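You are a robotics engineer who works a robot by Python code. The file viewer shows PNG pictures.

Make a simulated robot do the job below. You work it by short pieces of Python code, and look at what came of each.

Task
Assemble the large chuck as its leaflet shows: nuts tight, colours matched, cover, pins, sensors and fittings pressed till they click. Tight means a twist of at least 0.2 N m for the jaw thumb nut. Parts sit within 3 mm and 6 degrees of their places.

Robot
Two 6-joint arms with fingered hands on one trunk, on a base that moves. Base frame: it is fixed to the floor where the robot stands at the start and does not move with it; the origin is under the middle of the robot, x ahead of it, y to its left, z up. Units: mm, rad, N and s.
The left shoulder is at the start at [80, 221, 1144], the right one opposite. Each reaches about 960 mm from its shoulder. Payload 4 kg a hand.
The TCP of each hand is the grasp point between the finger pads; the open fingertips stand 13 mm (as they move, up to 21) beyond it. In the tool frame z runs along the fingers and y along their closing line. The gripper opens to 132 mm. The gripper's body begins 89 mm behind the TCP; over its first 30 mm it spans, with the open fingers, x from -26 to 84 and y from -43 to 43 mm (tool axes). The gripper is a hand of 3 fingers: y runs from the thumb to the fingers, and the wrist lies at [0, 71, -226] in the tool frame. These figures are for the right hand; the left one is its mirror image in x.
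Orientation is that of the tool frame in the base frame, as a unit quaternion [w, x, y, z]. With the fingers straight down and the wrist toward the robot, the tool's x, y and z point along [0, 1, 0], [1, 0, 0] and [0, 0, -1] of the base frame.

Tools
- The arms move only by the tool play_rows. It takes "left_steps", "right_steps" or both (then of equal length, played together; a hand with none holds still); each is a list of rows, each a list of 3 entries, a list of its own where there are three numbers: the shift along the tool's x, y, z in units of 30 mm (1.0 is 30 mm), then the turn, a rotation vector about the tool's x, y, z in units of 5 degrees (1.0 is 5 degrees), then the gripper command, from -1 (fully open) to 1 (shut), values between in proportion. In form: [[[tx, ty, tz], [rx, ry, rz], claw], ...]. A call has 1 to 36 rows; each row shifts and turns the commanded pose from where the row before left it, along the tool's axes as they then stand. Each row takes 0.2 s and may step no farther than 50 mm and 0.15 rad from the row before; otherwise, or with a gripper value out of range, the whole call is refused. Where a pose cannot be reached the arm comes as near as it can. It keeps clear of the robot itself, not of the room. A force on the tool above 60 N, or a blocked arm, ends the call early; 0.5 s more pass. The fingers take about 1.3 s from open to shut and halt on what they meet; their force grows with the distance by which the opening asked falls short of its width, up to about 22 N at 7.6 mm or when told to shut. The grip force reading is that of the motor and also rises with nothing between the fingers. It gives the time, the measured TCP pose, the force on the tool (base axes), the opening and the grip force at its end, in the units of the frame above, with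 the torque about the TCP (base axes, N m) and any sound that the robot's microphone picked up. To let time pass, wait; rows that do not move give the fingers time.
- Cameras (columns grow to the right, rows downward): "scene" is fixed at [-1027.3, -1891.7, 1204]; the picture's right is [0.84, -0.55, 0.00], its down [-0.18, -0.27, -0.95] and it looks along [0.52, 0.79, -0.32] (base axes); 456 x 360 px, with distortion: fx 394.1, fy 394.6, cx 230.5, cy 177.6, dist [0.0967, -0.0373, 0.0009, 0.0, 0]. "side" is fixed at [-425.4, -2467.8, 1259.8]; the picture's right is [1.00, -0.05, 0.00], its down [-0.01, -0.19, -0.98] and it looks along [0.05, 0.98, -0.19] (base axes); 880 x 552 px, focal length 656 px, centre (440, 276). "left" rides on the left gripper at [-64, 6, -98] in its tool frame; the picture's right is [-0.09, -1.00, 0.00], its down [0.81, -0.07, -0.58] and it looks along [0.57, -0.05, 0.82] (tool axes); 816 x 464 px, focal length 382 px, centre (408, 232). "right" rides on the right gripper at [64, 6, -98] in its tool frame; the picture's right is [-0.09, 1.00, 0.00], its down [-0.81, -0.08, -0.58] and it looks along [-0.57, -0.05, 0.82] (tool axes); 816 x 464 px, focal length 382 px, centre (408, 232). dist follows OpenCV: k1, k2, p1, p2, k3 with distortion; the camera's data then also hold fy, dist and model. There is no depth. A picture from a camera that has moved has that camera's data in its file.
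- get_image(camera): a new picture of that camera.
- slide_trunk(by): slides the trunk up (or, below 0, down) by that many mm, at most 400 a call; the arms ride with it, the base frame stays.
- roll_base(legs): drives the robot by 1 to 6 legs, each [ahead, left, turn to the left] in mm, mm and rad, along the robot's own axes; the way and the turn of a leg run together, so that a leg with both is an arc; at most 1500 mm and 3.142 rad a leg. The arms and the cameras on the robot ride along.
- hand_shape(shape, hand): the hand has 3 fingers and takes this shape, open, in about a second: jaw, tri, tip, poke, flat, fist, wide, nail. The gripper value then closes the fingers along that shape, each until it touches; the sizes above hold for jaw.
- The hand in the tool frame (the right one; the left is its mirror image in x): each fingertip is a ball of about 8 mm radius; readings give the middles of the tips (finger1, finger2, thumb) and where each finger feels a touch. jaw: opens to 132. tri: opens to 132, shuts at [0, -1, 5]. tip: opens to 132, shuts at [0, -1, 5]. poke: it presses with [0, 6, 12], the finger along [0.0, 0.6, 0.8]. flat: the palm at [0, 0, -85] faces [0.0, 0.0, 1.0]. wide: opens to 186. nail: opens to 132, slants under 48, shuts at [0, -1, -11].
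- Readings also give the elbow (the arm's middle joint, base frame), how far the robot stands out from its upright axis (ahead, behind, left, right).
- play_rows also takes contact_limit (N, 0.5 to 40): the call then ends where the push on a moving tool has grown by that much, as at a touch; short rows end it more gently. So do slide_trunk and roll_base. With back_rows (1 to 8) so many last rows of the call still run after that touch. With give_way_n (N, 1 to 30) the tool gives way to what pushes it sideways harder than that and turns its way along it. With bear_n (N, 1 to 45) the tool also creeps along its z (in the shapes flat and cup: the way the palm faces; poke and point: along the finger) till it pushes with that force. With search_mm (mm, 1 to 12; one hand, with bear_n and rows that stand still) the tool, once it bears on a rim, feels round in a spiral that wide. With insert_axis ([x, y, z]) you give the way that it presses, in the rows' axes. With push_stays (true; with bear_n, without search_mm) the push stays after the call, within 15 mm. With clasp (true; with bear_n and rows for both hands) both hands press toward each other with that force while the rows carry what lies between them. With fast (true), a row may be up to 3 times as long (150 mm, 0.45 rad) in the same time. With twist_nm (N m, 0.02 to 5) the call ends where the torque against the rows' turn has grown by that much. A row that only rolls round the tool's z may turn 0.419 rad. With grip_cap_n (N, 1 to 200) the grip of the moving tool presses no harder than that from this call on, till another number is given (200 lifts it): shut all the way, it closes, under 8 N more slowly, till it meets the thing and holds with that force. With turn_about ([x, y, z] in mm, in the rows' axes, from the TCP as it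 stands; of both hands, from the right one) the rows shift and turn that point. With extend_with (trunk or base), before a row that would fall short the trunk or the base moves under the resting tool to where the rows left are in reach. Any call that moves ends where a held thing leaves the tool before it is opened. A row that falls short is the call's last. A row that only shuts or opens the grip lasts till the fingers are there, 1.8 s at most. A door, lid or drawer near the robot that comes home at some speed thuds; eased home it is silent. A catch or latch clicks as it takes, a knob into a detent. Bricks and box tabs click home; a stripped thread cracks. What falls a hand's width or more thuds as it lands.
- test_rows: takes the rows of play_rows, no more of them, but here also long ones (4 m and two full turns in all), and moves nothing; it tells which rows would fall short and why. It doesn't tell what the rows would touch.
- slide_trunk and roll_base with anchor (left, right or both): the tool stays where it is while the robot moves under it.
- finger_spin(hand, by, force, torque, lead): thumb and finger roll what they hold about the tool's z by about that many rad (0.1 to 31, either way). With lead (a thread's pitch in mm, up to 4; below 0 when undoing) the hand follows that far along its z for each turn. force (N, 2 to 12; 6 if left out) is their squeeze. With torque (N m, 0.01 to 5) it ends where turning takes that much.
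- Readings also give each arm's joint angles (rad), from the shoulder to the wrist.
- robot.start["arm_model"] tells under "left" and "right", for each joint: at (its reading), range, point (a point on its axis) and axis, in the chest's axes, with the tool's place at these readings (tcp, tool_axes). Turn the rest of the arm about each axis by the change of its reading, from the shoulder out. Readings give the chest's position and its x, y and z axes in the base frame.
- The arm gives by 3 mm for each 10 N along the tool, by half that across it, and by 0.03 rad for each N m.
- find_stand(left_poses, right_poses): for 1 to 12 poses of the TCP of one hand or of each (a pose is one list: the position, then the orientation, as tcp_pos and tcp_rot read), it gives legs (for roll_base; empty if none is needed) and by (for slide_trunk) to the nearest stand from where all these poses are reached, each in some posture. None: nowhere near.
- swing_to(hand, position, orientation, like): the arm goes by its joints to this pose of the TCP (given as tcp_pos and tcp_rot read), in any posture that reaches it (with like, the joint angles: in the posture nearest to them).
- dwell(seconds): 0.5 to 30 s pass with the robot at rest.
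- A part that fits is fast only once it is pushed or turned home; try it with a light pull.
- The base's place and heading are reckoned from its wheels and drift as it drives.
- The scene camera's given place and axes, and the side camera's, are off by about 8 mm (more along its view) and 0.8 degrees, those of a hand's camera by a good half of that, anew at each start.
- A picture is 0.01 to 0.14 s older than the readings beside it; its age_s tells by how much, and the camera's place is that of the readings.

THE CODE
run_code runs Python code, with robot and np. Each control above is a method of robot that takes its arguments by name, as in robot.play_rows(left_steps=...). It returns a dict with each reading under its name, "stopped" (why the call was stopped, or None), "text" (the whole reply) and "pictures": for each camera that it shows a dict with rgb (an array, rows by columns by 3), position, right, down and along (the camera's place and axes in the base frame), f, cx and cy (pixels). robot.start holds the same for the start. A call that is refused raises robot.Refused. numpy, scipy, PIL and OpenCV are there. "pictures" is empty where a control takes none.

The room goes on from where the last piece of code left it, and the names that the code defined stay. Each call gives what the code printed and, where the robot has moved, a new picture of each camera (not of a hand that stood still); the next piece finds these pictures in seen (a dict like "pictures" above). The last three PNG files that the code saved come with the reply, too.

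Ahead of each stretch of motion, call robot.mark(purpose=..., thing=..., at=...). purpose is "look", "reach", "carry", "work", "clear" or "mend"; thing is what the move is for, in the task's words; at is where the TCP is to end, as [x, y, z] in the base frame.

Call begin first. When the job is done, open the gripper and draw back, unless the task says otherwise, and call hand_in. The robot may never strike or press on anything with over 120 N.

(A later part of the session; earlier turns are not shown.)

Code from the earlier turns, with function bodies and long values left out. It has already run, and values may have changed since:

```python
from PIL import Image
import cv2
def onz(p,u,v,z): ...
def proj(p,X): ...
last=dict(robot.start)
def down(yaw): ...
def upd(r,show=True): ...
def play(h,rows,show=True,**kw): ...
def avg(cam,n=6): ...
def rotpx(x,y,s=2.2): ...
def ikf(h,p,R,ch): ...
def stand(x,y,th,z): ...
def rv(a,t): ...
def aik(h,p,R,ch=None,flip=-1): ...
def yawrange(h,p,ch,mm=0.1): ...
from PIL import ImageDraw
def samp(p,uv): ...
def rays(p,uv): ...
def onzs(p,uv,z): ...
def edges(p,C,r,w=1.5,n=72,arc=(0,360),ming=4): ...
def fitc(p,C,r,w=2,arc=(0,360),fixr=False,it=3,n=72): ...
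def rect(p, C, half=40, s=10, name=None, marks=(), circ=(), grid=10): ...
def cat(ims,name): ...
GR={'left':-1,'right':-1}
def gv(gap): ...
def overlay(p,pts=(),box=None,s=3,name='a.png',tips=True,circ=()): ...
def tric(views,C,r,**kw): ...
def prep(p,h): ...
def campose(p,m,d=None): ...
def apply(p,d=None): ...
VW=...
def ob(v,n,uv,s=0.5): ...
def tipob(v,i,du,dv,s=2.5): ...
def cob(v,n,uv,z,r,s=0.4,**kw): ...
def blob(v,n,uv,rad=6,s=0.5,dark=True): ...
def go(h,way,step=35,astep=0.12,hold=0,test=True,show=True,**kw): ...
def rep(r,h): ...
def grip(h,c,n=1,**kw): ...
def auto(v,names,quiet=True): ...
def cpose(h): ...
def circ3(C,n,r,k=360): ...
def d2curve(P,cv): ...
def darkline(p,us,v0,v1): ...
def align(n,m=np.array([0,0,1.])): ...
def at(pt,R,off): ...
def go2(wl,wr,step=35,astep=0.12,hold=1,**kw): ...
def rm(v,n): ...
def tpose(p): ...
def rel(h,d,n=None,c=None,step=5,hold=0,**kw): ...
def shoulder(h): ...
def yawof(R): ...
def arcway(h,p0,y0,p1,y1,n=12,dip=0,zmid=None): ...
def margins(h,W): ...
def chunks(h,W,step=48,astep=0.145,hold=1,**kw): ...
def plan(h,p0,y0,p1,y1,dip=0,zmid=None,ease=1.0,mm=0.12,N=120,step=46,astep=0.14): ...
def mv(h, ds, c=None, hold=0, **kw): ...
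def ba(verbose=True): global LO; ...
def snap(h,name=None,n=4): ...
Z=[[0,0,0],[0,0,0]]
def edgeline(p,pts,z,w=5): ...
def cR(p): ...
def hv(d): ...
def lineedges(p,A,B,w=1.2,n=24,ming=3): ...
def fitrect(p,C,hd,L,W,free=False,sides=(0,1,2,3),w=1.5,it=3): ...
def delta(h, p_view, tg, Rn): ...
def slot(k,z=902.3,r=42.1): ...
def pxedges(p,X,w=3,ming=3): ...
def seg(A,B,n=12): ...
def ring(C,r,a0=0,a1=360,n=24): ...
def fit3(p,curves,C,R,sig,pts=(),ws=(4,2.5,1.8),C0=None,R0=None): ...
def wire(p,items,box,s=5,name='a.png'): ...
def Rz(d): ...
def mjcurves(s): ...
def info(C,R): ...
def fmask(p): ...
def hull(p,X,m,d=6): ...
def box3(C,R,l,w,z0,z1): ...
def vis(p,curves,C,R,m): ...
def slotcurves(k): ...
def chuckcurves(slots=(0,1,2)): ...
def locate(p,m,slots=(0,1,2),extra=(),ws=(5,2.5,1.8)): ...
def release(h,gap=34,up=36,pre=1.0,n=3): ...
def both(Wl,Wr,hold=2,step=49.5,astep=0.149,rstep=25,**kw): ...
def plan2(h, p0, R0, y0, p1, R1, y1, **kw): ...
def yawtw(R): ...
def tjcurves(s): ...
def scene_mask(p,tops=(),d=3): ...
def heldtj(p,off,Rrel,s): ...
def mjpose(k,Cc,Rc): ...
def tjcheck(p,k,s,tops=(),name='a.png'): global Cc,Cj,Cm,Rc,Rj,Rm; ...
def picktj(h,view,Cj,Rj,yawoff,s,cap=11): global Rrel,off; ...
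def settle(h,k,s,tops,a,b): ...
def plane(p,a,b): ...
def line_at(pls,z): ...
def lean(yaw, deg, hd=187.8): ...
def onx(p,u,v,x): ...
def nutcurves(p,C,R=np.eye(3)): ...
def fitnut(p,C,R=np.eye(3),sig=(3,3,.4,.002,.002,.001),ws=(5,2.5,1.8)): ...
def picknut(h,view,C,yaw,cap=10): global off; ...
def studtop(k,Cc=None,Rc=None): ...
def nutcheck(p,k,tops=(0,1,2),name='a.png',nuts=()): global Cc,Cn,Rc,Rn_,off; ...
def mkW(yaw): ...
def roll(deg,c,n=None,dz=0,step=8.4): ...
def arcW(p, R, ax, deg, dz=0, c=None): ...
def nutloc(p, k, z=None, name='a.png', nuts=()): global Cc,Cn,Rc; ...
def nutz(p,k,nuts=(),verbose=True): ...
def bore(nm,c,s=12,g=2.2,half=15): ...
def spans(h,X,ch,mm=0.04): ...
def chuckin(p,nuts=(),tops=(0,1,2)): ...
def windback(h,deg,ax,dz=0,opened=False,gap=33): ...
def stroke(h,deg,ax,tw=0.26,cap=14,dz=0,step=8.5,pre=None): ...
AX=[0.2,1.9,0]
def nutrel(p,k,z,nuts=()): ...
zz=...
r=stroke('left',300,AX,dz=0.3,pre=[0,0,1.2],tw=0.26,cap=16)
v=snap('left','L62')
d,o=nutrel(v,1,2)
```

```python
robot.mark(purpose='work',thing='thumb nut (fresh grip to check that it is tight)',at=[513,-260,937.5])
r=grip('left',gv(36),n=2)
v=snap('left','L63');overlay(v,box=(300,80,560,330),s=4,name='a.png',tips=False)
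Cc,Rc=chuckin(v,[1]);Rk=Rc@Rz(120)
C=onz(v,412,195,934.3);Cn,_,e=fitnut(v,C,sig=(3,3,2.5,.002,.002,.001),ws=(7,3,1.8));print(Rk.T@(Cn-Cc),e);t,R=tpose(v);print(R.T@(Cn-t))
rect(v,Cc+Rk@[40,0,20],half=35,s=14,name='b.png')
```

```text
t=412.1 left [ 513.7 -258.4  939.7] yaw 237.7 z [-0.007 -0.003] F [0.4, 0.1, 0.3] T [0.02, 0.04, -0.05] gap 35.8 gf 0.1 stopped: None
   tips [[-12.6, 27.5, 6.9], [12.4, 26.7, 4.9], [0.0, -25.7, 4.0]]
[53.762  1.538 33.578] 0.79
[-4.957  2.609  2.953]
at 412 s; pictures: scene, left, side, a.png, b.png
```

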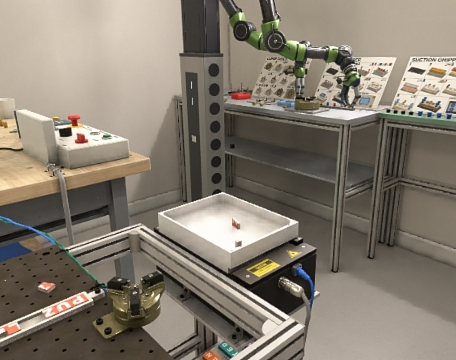

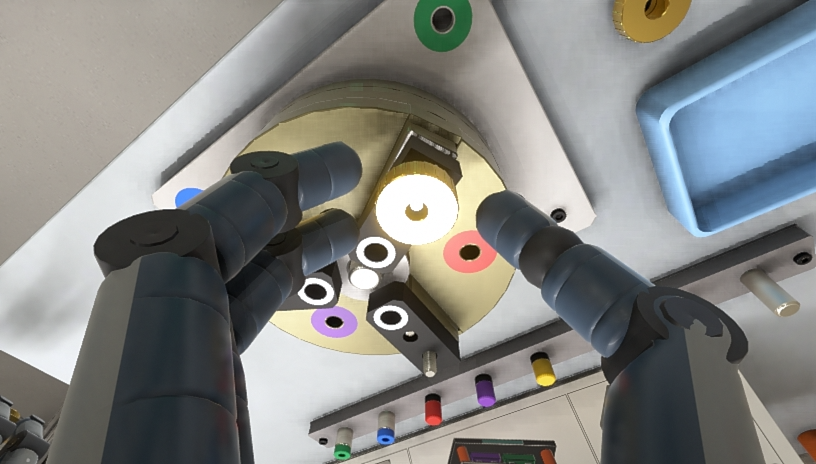

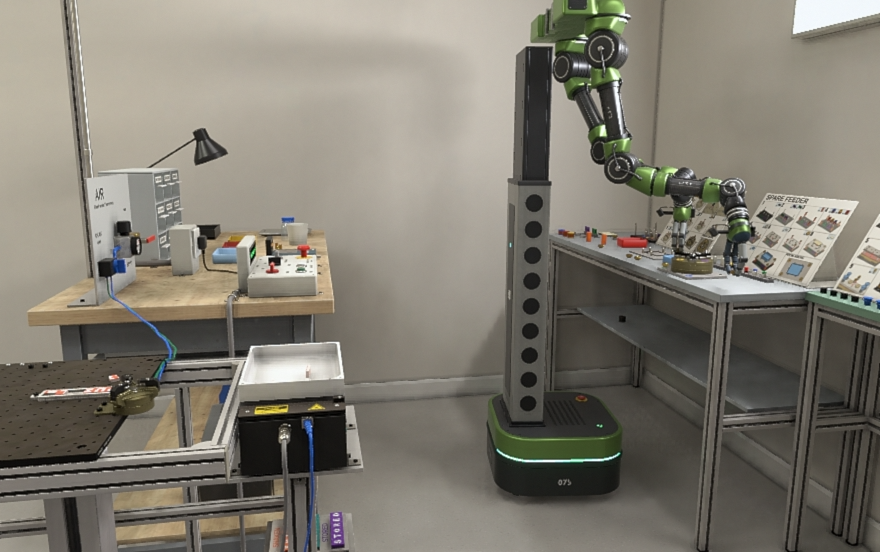

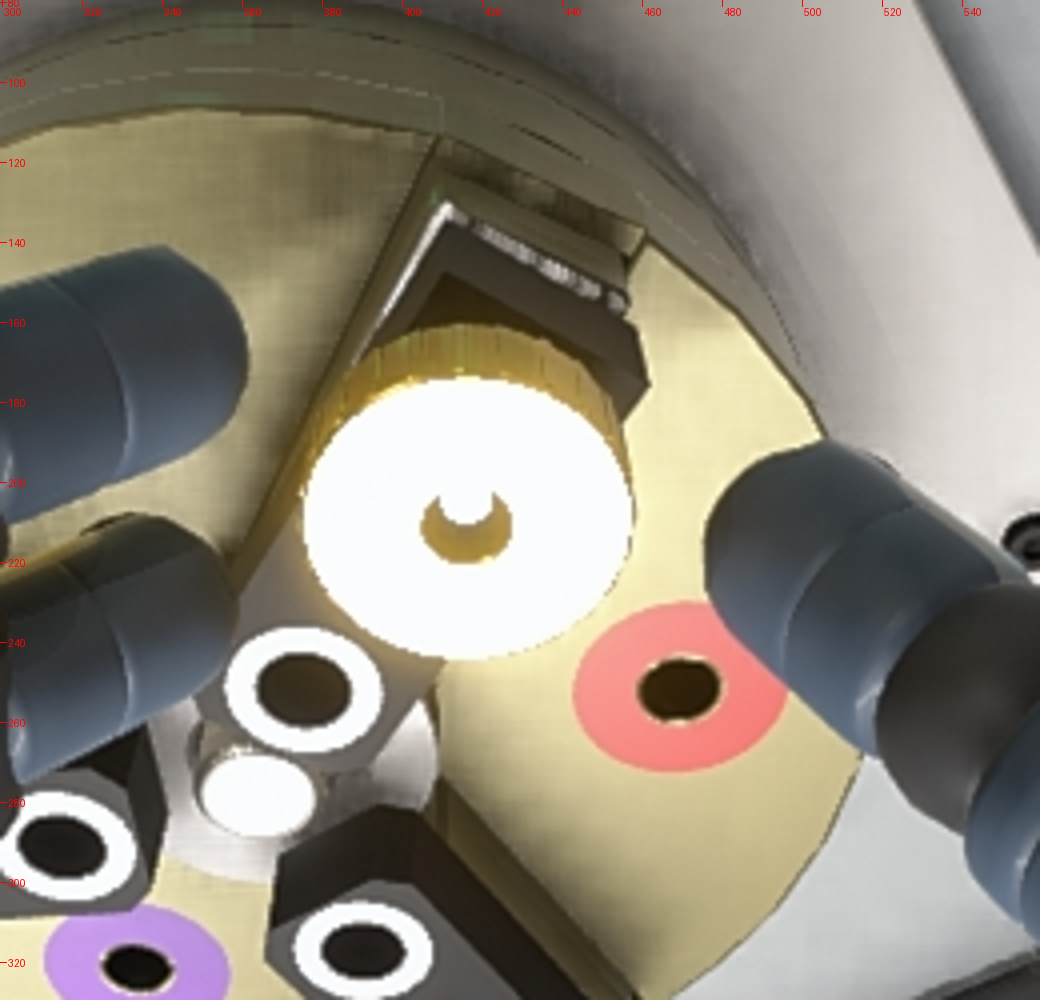

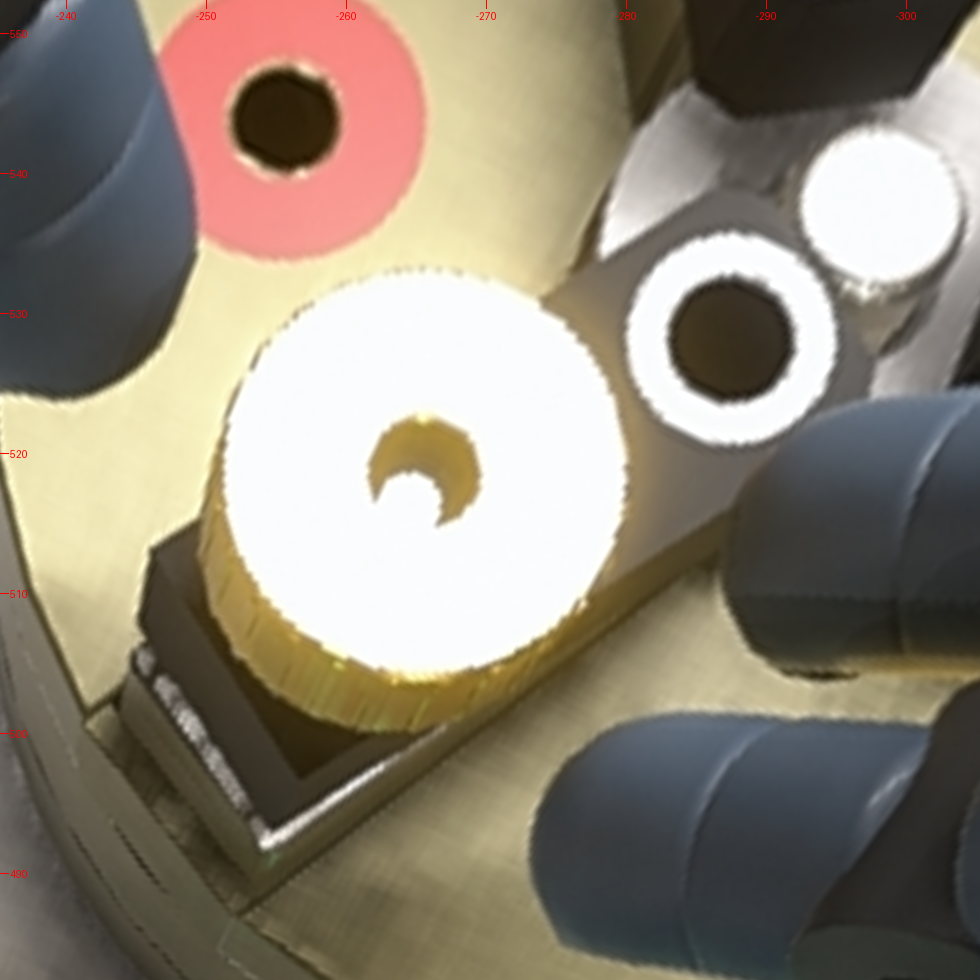

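```python
def jawstate(v,k,nuts):
    Cc,Rc=chuckin(v,nuts);Rk=Rc@Rz(120*k);t,R=tpose(v)
    f=fitc(v,Cc+Rk@[19,0,20],7.54,w=2.5);f2=fitc(v,f['C'],4.58,w=1);print('pin hole',(Rk.T@(f2['C']-Cc)).round(2),'r',round(f['r'],2),round(f2['r'],2))
    return Cc,Rc,Rk
Cc,Rc,Rk=jawstate(v,1,[1])
C=onz(v,416.2,211,934.3);cs=[c for c in nutcurves(v,C)];Cn,_,e=fit3(v,[cs[1],ring([0,0,0],3.42,220,400)],C,np.eye(3),np.array([3,3,2.5,.002,.002,.001]),ws=(3,2,1.8));print(Rk.T@(Cn-Cc),e,R.T@(Cn-t))
print(Rk.T@(C-Cc),R.T@(C-t))
items=[([seg([62,-10,20],[62,10,20]),seg([62,-10,8],[62,10,8]),seg([63.8,-10,8],[63.8,10,8]),seg([63.8,10,8],[40,10,8]),seg([62,10,20],[15,10,20]),ring([19,0,20],4.58),ring([50.1,0,32],13.05),ring([50.1,0,32],3.4)],Cc,Rk,'red')]
wire(v,items,(330,100,500,300),5,'a.png')
```

```text
pin hole [19.83  2.12 20.  ] r 6.06 4.54
[48.44  -1.026 30.323] 0.2 [0.933 1.974 6.177]
[48.823 -0.926 30.68 ] [0.537 1.941 5.821]
at 412 s; pictures: a.png
```

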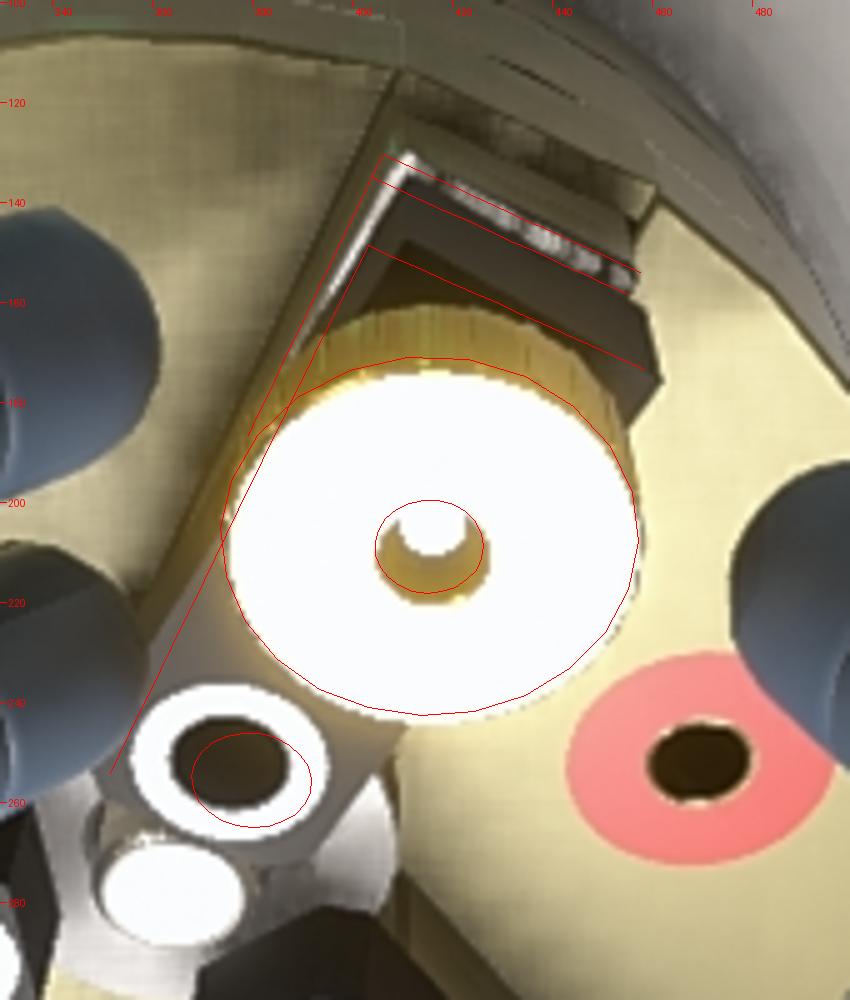

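```python
robot.mark(purpose='work',thing='thumb nut (tighten and check)',at=[513,-260,937.5])
play('left',[[[0.2/30,0.1/30,1.8/30],[0,0,0],gv(27)]],False)
grip('left',1,grip_cap_n=21)
y0=yawof(cpose('left')[1])
r=play('left',[Z+[1]]+roll(30,1,step=1.5),turn_about=[0.2,1.9,0],twist_nm=0.27,bear_n=4)
print('turned',y0-yawof(cpose('left')[1]),last['left_fingertips'])
v=snap('left','L64');overlay(v,box=(300,80,560,330),s=4,name='a.png',tips=False)
```

```text
t=414.4 left [ 513.8 -258.8  936.6] yaw 237.7 z [-0.008 -0.002] F [0.6, -1.3, -0.9] T [0.01, 0.01, -0.03] gap 21.2 gf 15.3 stopped: None
   | left_touch: [[-7.7, 12.6, 4.2], [6.6, 11.8, 5.1], [-1.1, -10.4, 3.3]]
   tips [[-12.4, 17.5, 4.0], [11.5, 13.5, 4.4], [-0.7, -16.4, 3.2]]
t=421.8 left [ 515.  -263.6  935.6] yaw 208.0 z [-0.008 -0.008] F [-0.4, -4.9, 4.5] T [0.0, 0.02, 0.23] gap 19.9 gf 21.6 stopped: None
   | left_touch: [[-11.0, 13.9, 3.2], [7.7, 6.0, 5.1], [-0.4, -10.3, 2.3]]
turned 29.72199550855953 [[-12.3, 18.5, 4.3], [11.6, 7.4, 3.0], [0.2, -15.9, 2.6]]
at 422 s; pictures: scene, left, side, a.png
```

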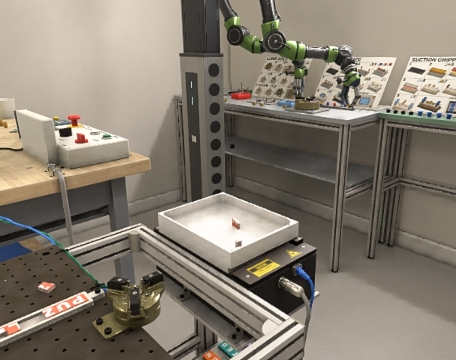

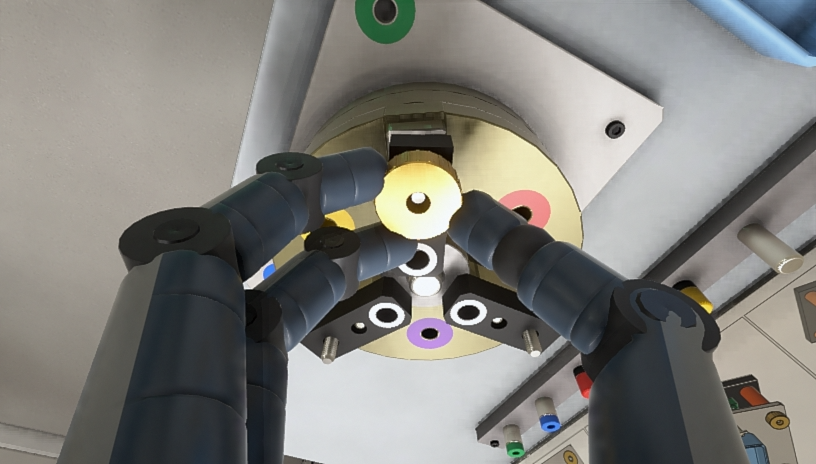

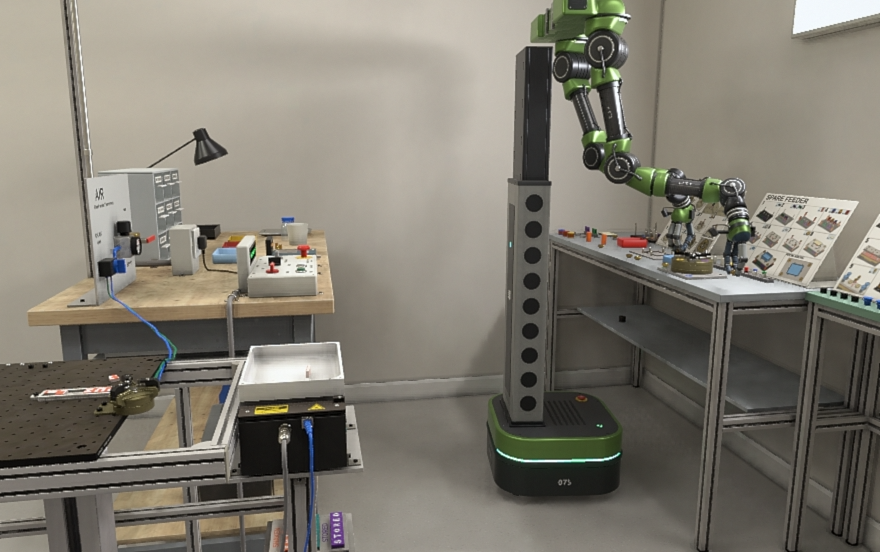

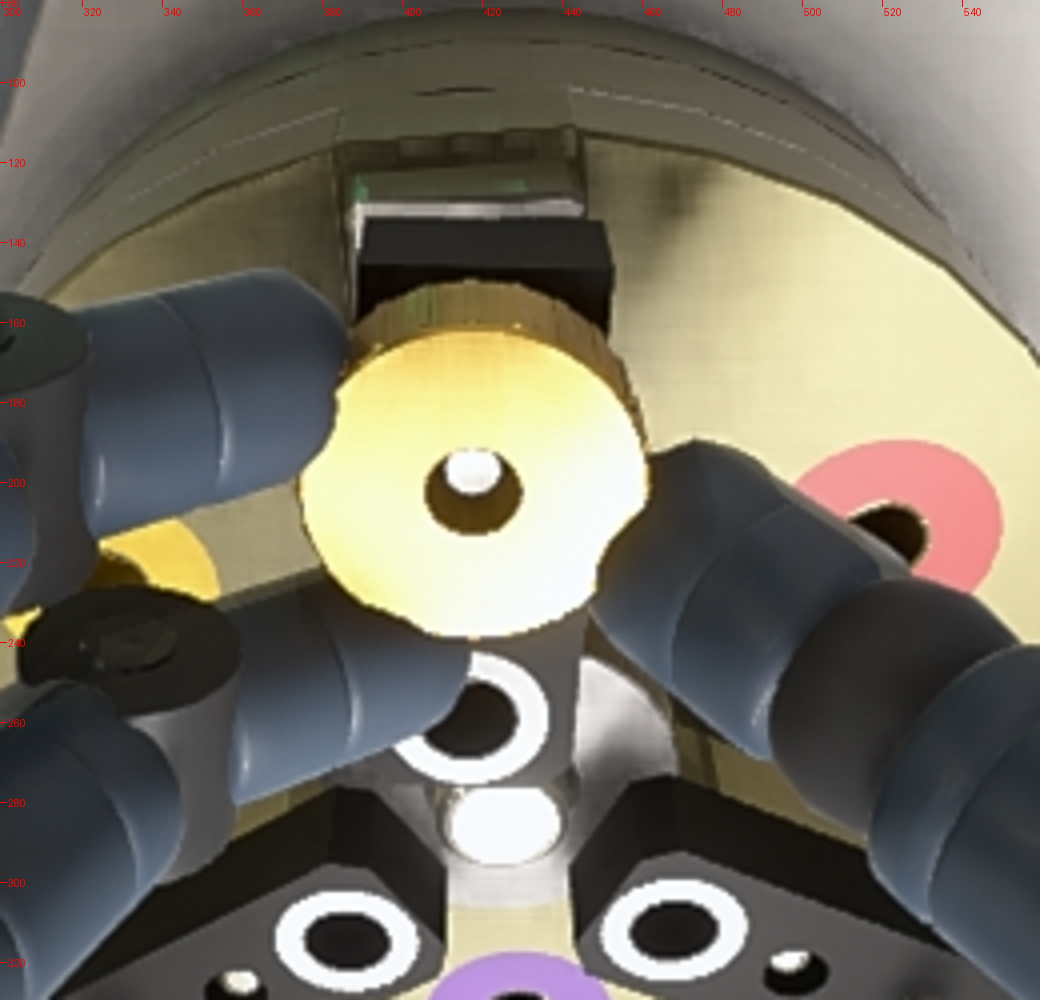

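```python
def meanT(h,n=6):
    T=[];F=[]
    for i in range(n):
        r=robot.dwell(seconds=0.5);upd(r,False);T.append(r[h+'_ft_torque']);F.append(r[h+'_wrist_force'])
    return np.array(T),np.array(F)
T,F=meanT('left',4);print(T[:,2],F.mean(0),last['left_fingertips'],last['left_tcp_pos'])
```

```text
[0.23 0.25 0.25 0.29] [-0.2   -4.25   4.375] [[-12.4, 18.8, 3.4], [11.6, 7.4, 3.0], [0.2, -15.9, 2.6]] [515.1, -264.7, 935.7]
at 424 s; pictures: scene, side
```

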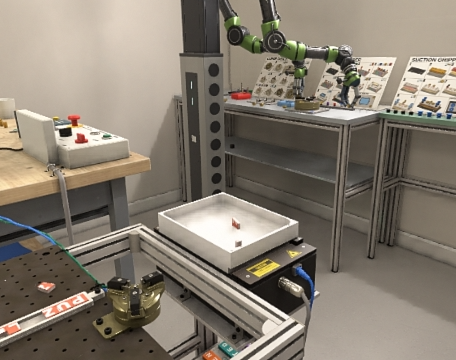

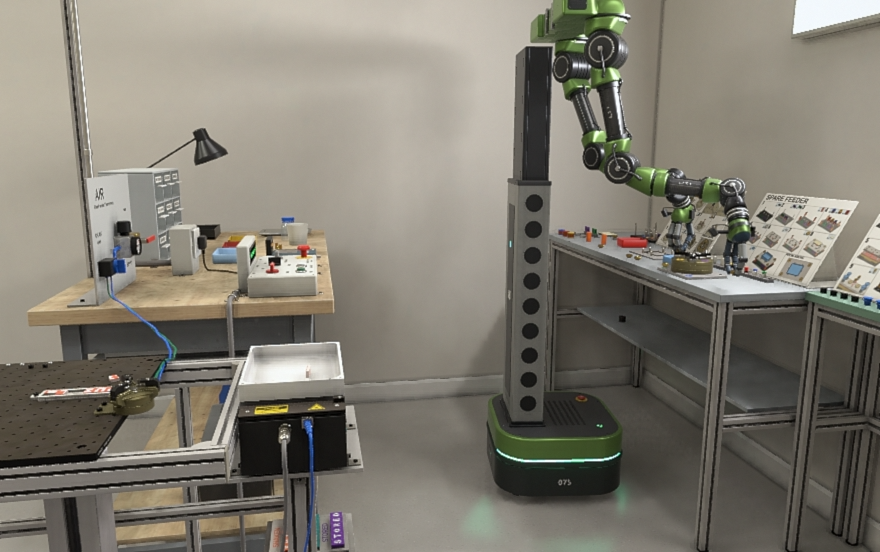

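```python
r=play('left',[[[0,0,-0.6/30],[0,0,0],1],Z+[1]]+roll(7.5,1,step=1.5),turn_about=[-3.5,1.5,0],twist_nm=0.12,bear_n=1)
T,F=meanT('left',3);print(T[:,2],F.mean(0),last['left_fingertips'],last['left_touch'],last['left_tcp_pos'])
v=snap('left','L65');overlay(v,box=(300,80,560,330),s=4,name='a.png',tips=False)
```

```text
t=425.9 left [ 515.5 -263.1  936.6] yaw 200.3 z [-0.009 -0.008] F [0.0, -5.2, 2.4] T [-0.09, 0.0, 0.11] gap 18.8 gf 20.7 stopped: None
   | left_touch: [[-10.5, 13.6, 2.8], [12.6, 3.0, 8.8], [-2.8, -11.9, 2.8]]
[0.14 0.12 0.16] [ 0.8   -5.767  2.5  ] [[-12.4, 18.8, 3.4], [12.6, 6.3, 2.4], [-0.6, -16.8, 3.1]] [[-10.8, 14.3, 2.3], [12.8, 4.1, 8.3], [-2.6, -11.0, 3.2]] [514.3, -264.0, 936.7]
at 427 s; pictures: scene, left, side, a.png
```

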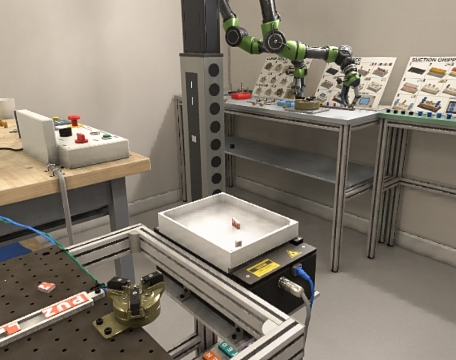

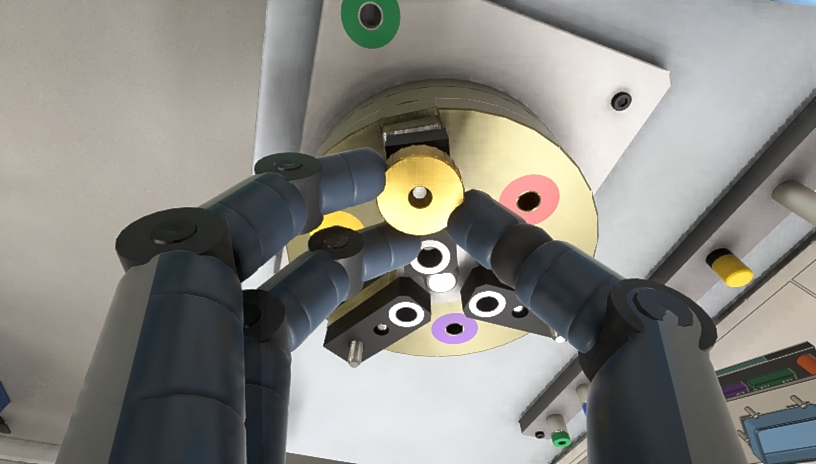

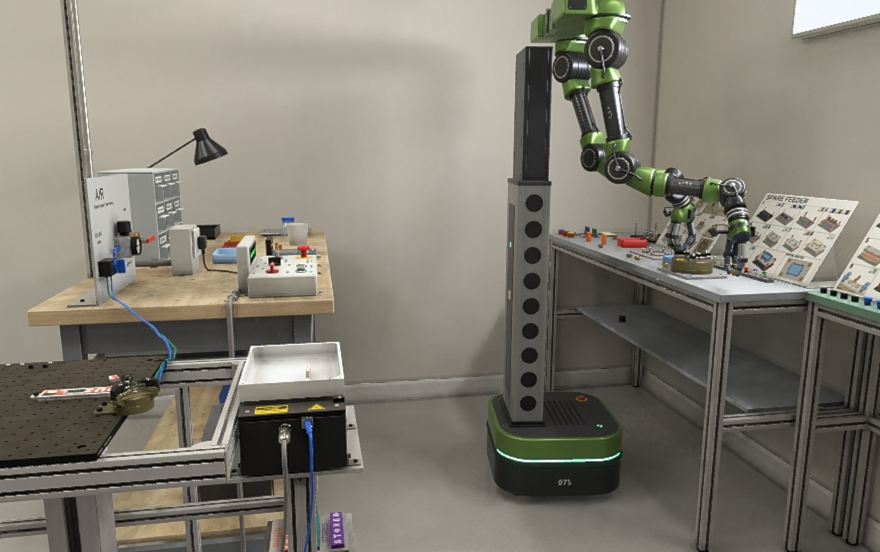

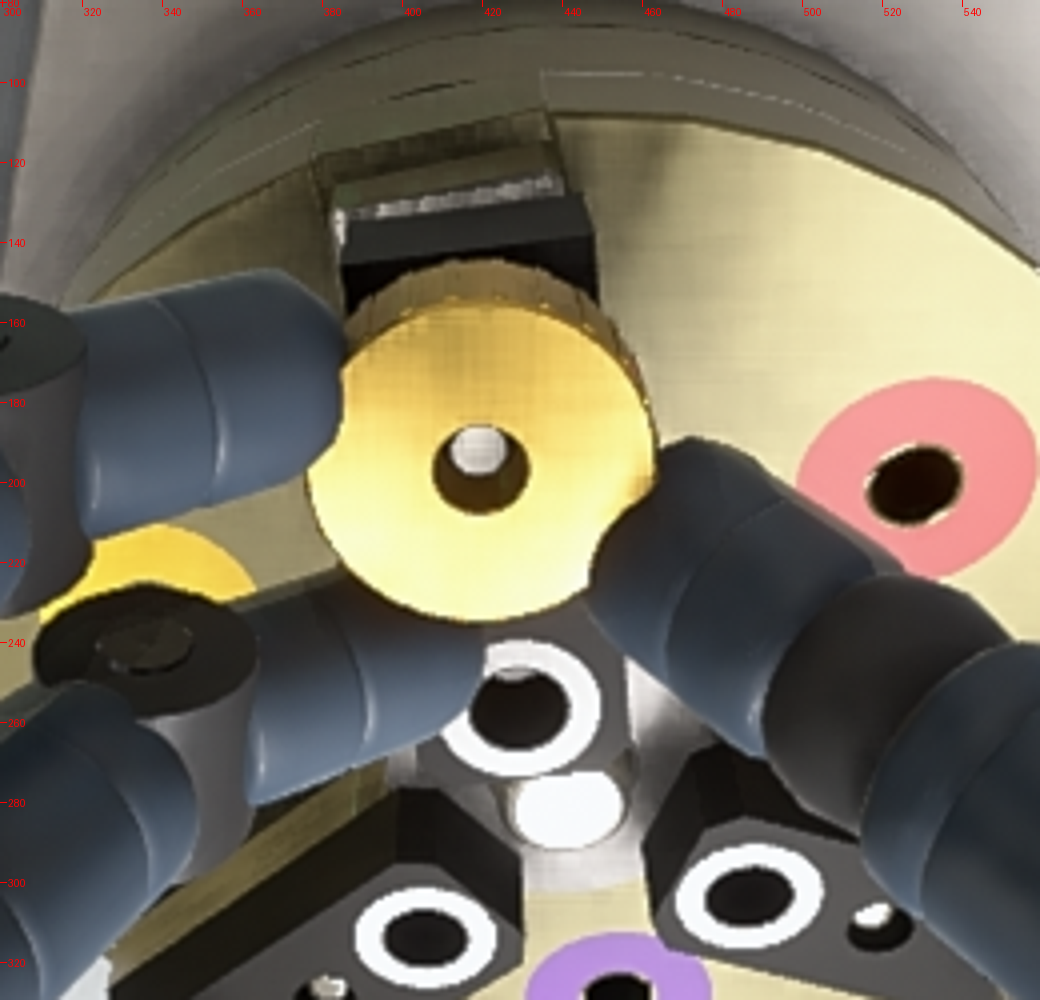

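```python
robot.mark(purpose='work',thing='thumb nut (fresh grip for the final twist)',at=[513,-261,938])
p,R=cpose('left');Rn=down(166);N=studtop(1)+[0,0,2];N=N+np.array([0,-0.7,0])
tg=at(N,Rn,[2,1.9,3.8]);tg=tg+(p-tpose(v)[0]);print(p,tg)
r=go('left',[(p+[0,0,1],None,gv(36),1),(p+[-1,2.5,1.8],None,None,3),(tg,Rn,None,5)],hold=1)
v=snap('left','L66');d,o=nutrel(v,1,2);Cc,Rc,Rk=jawstate(v,1,[1]);nutz(v,1)
wire(v,[(items[0][0],Cc,Rk,'red')],(330,100,560,300),5,'a.png')
```

```text
[ 515.389 -263.135  936.58 ] [ 513.996 -258.389  937.675]
t=430.4 left [ 513.6 -255.6  935.9] yaw 165.8 z [ 0.003 -0.003] F [0.0, 0.9, -0.1] T [0.02, -0.03, 0.01] gap 37.8 gf 0.0 stopped: None
   nut [ 0.25 -0.41  2.2 ] 0.49 tool [4.81 0.66 1.72]
pin hole [19.65  1.74 20.  ] r 7.51 4.56
nut top over stud top 2.91 side [ 0.24 -0.03] err 0.27 in tool [4.45 0.76 1.02]
at 430 s; pictures: scene, left, side, a.png
```

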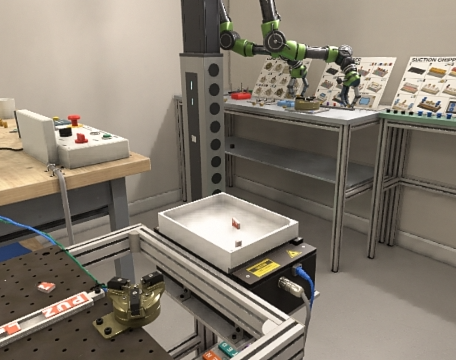

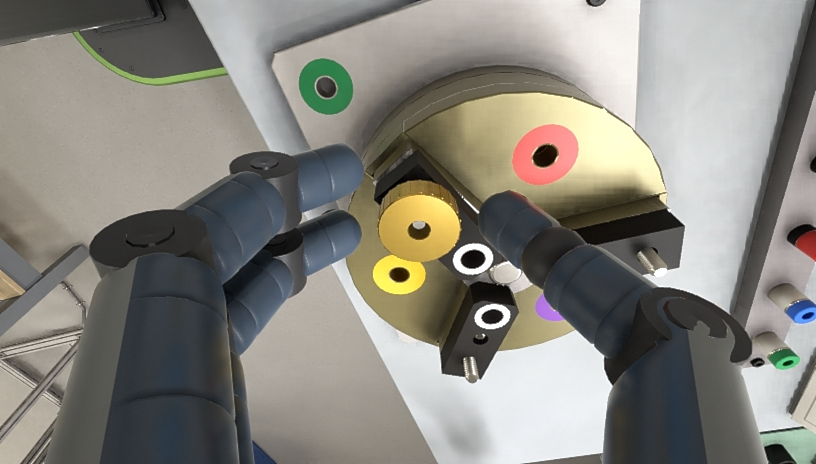

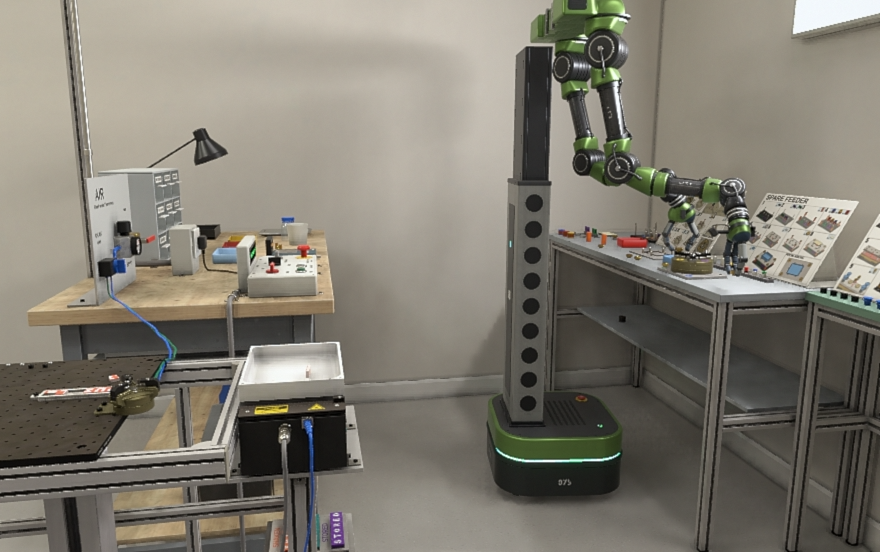

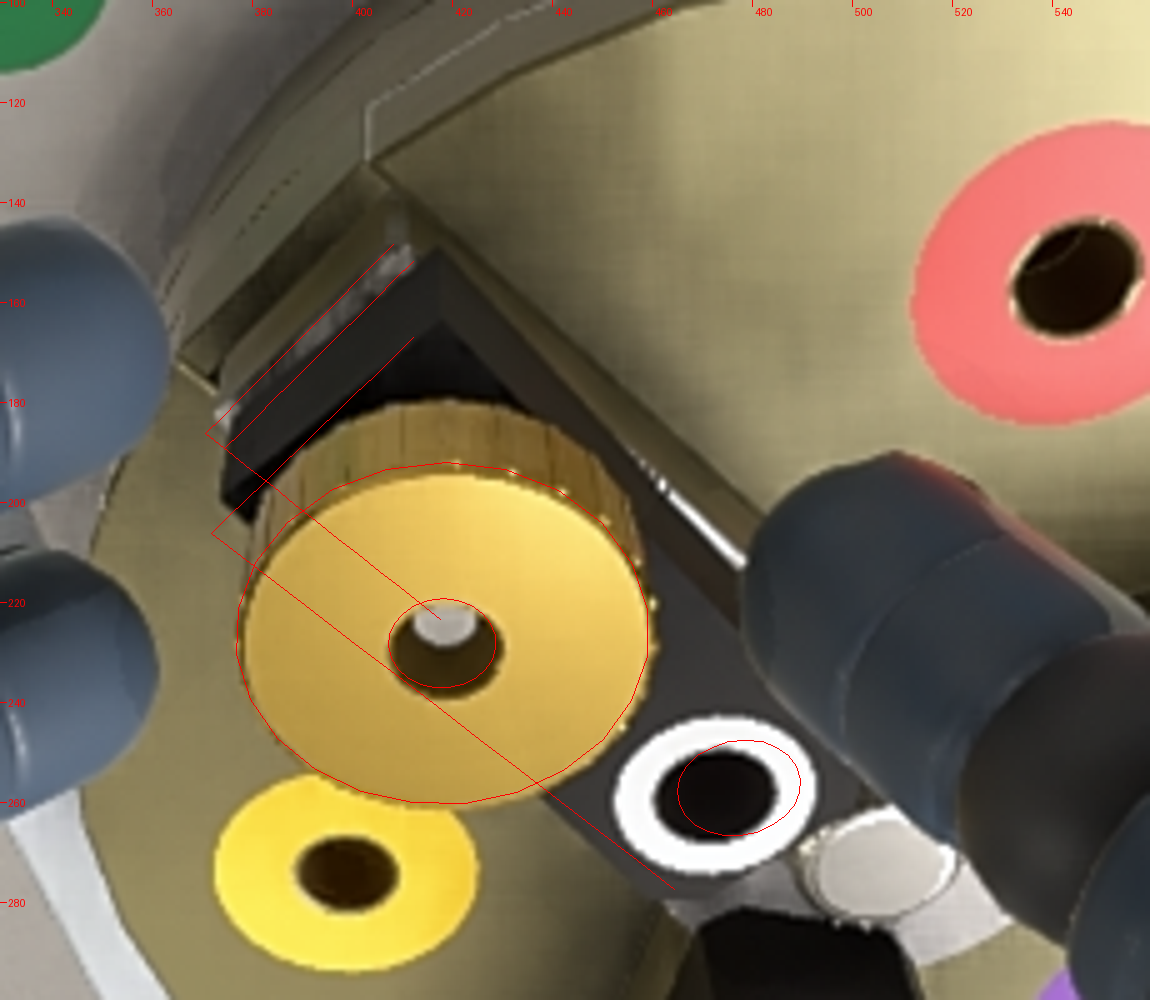

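```python
robot.mark(purpose='work',thing='thumb nut (final twist)',at=[513,-259,938])
play('left',[[[2.4/30,-1.1/30,-2.0/30],[0,0,0],gv(28)],Z+[gv(28)]],False)
v=snap('left');d,o=nutrel(v,1,2)
grip('left',1,n=3,grip_cap_n=22)
y0=yawof(cpose('left')[1])
r=play('left',roll(24,1,step=6),turn_about=[2,1.9,0],twist_nm=0.33)
print('turned',y0-yawof(cpose('left')[1]),last['left_fingertips'])
T,F=meanT('left',2);print(T[:,2],F.mean(0),last['left_touch'],last['left_tcp_pos'])
v=snap('left','L67');overlay(v,box=(300,80,560,330),s=4,name='a.png',tips=False)
```

```text
nut [-0.21 -0.61  1.78] 0.56 tool [2.6  1.32 3.7 ]
t=432.9 left [ 513.2 -259.   937.8] yaw 165.8 z [ 0.002 -0.001] F [0.3, -1.2, 0.4] T [-0.01, 0.01, 0.01] gap 18.1 gf 15.7 stopped: None
   | left_touch: [[-6.2, 10.7, 4.6], [7.5, 12.5, 4.9], [1.8, -11.4, 3.2]]
   tips [[-12.3, 14.0, 4.8], [12.5, 16.2, 5.4], [0.5, -17.3, 2.6]]
t=434.3 left [ 514.2 -258.3  937.7] yaw 142.0 z [ 0.006 -0.001] F [-0.3, 2.0, -0.3] T [-0.01, 0.02, 0.18] gap 18.2 gf 21.6 stopped: None
   | left_touch: [[-6.5, 6.7, 2.8], [10.2, 14.8, 5.4], [1.8, -10.7, 2.5]]
turned 23.817568232113842 [[-12.4, 10.1, 2.6], [11.7, 18.4, 4.5], [-0.1, -15.7, 2.6]]
[0.19 0.18] [0.4  0.7  0.15] [[-6.2, 8.2, 3.2], [10.2, 14.3, 5.7], [1.9, -9.9, 2.6]] [513.0, -258.8, 937.9]
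at 435 s; pictures: scene, left, side, a.png
```

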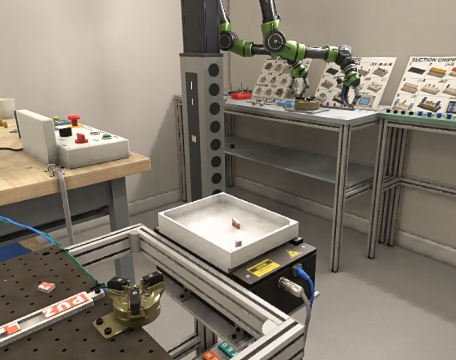

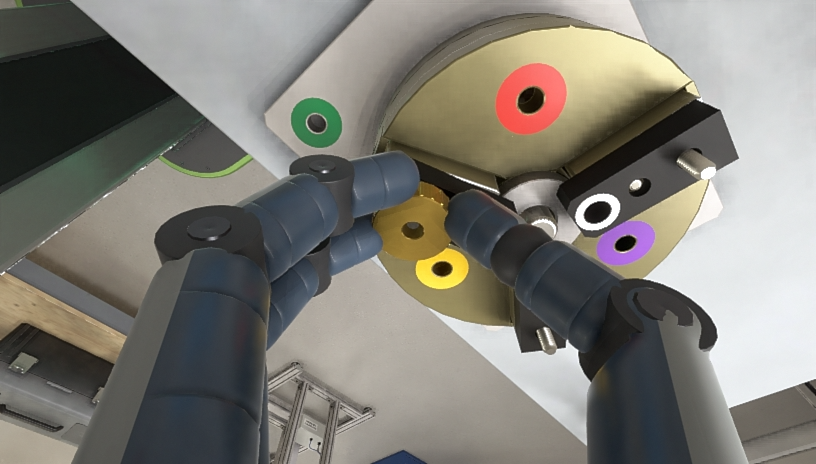

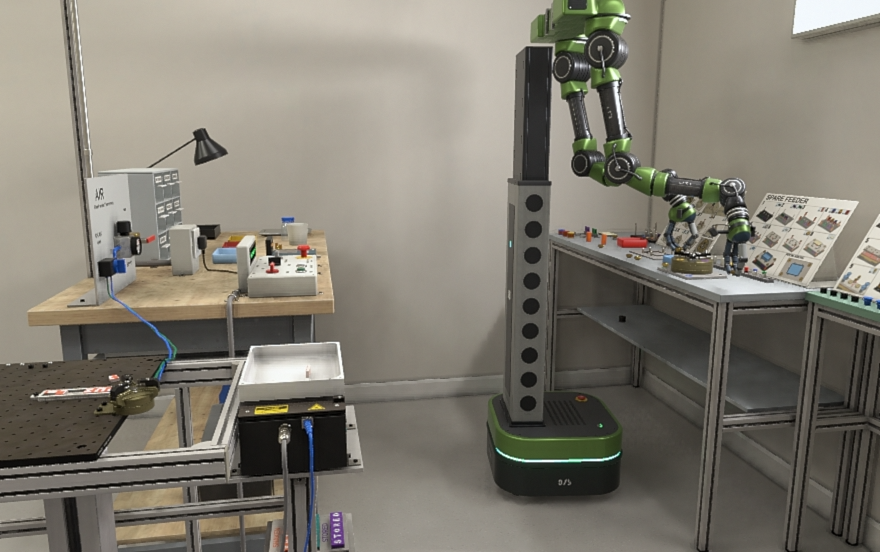

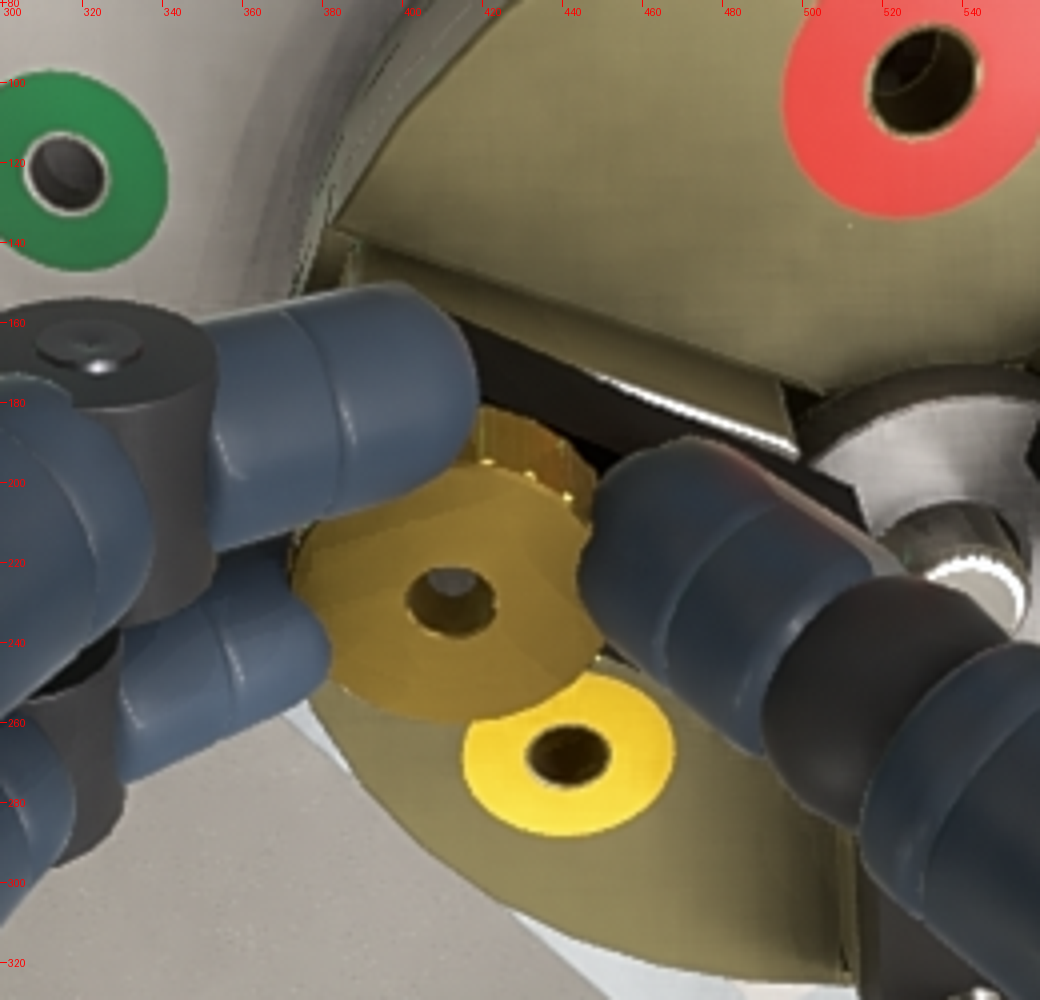

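```python
def unroll(q,C,R=13.0,s=6,zs=(1.0,-9)):
    d=q['position']-C;a0=np.degrees(np.arctan2(d[1],d[0]));A=np.radians(np.arange(0,360,1/s));Zs=np.linspace(zs[0],zs[1],60)
    X=C+np.stack([R*np.cos(A)[None,:]+0*Zs[:,None],R*np.sin(A)[None,:]+0*Zs[:,None],Zs[:,None]+0*A[None,:]],-1)
    uv=proj(q,X).astype(np.float32);im=cv2.remap(q['rgb'],uv[...,0],uv[...,1],cv2.INTER_CUBIC);vis_=np.abs((np.degrees(A)-a0+180)%360-180)<75;im[:,~vis_]=0;return im
rowsI=[]
for nm,uv in (('L62',(412.3,195)),('L63',(416.2,211)),('L64',(417.8,202)),('L65',(419.7,196.5)),('L66',(418.8,229.7)),('L67',(412.3,229.7))):
    q=VW[nm];Cc,Rc=chuckin(q,[1]);C=onz(q,*uv,Cc[2]+32.2);im=Image.fromarray(unroll(q,C)[:,10*6:230*6]);d=ImageDraw.Draw(im);d.text((2,2),nm,fill='cyan')
    for a in range(15,230,15): d.line([((a-10)*6,54),((a-10)*6,60)],fill='red')
    rowsI.append(np.array(im))
Image.fromarray(np.vstack(rowsI)).resize((1320,720)).save('a.png')
```

```text
at 435 s; pictures: a.png
```

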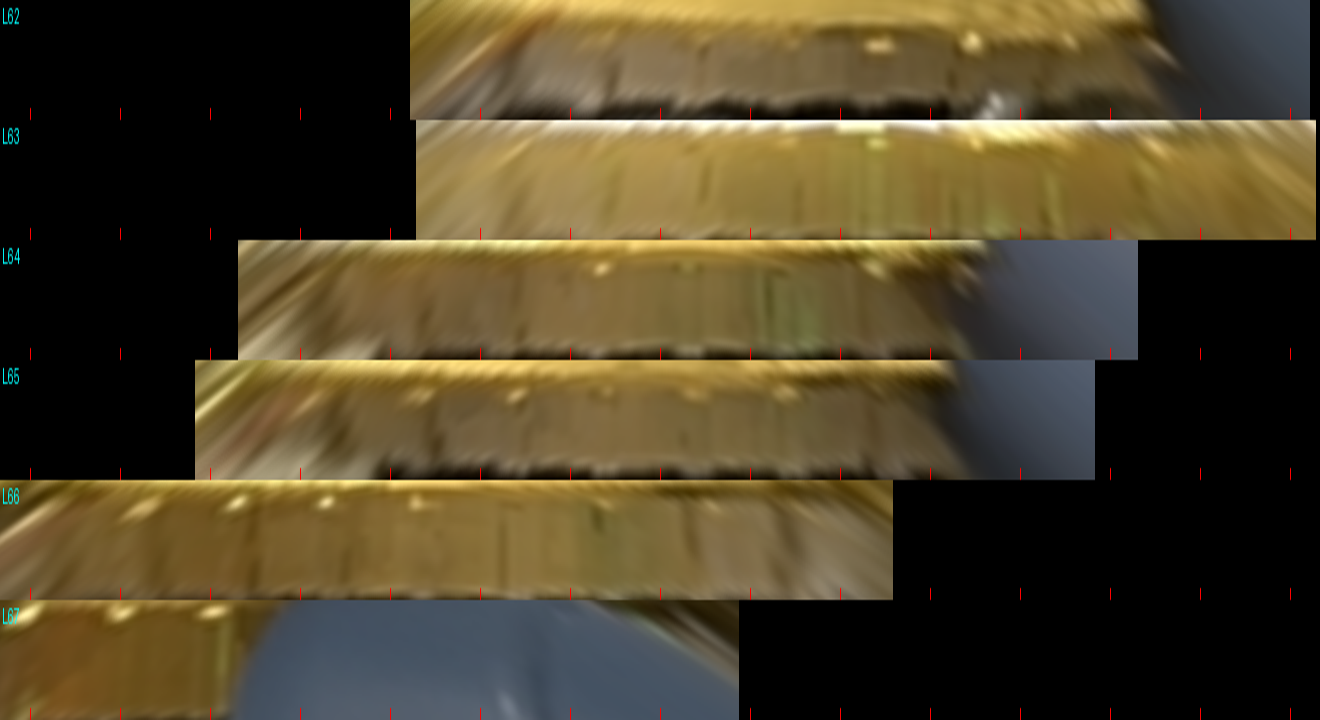

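```python
robot.mark(purpose='work',thing='thumb nut (final twist)',at=[513,-259,938])
g=gv(32)
r=play('left',[Z+[g]]+roll(-22,g,step=8)+[Z+[g]],turn_about=[2.5,1.9,0]);GR['left']=g
v=snap('left');d,o=nutrel(v,1,2);z_,ot=nutz(v,1)
```

```text
t=437.3 left [ 513.7 -258.9  938.2] yaw 164.0 z [ 0.006 -0.004] F [-0.8, 0.2, -0.5] T [0.02, 0.0, 0.01] gap 32.9 gf 0.0 stopped: None
   nut [ 0.26 -0.81  1.86] 0.5 tool [2.56 1.72 3.86]
nut top over stud top 3.14 side [ 0.31 -0.05] err 0.19 in tool [1.81 1.87 2.57]
at 437 s; pictures: scene, left, side
```

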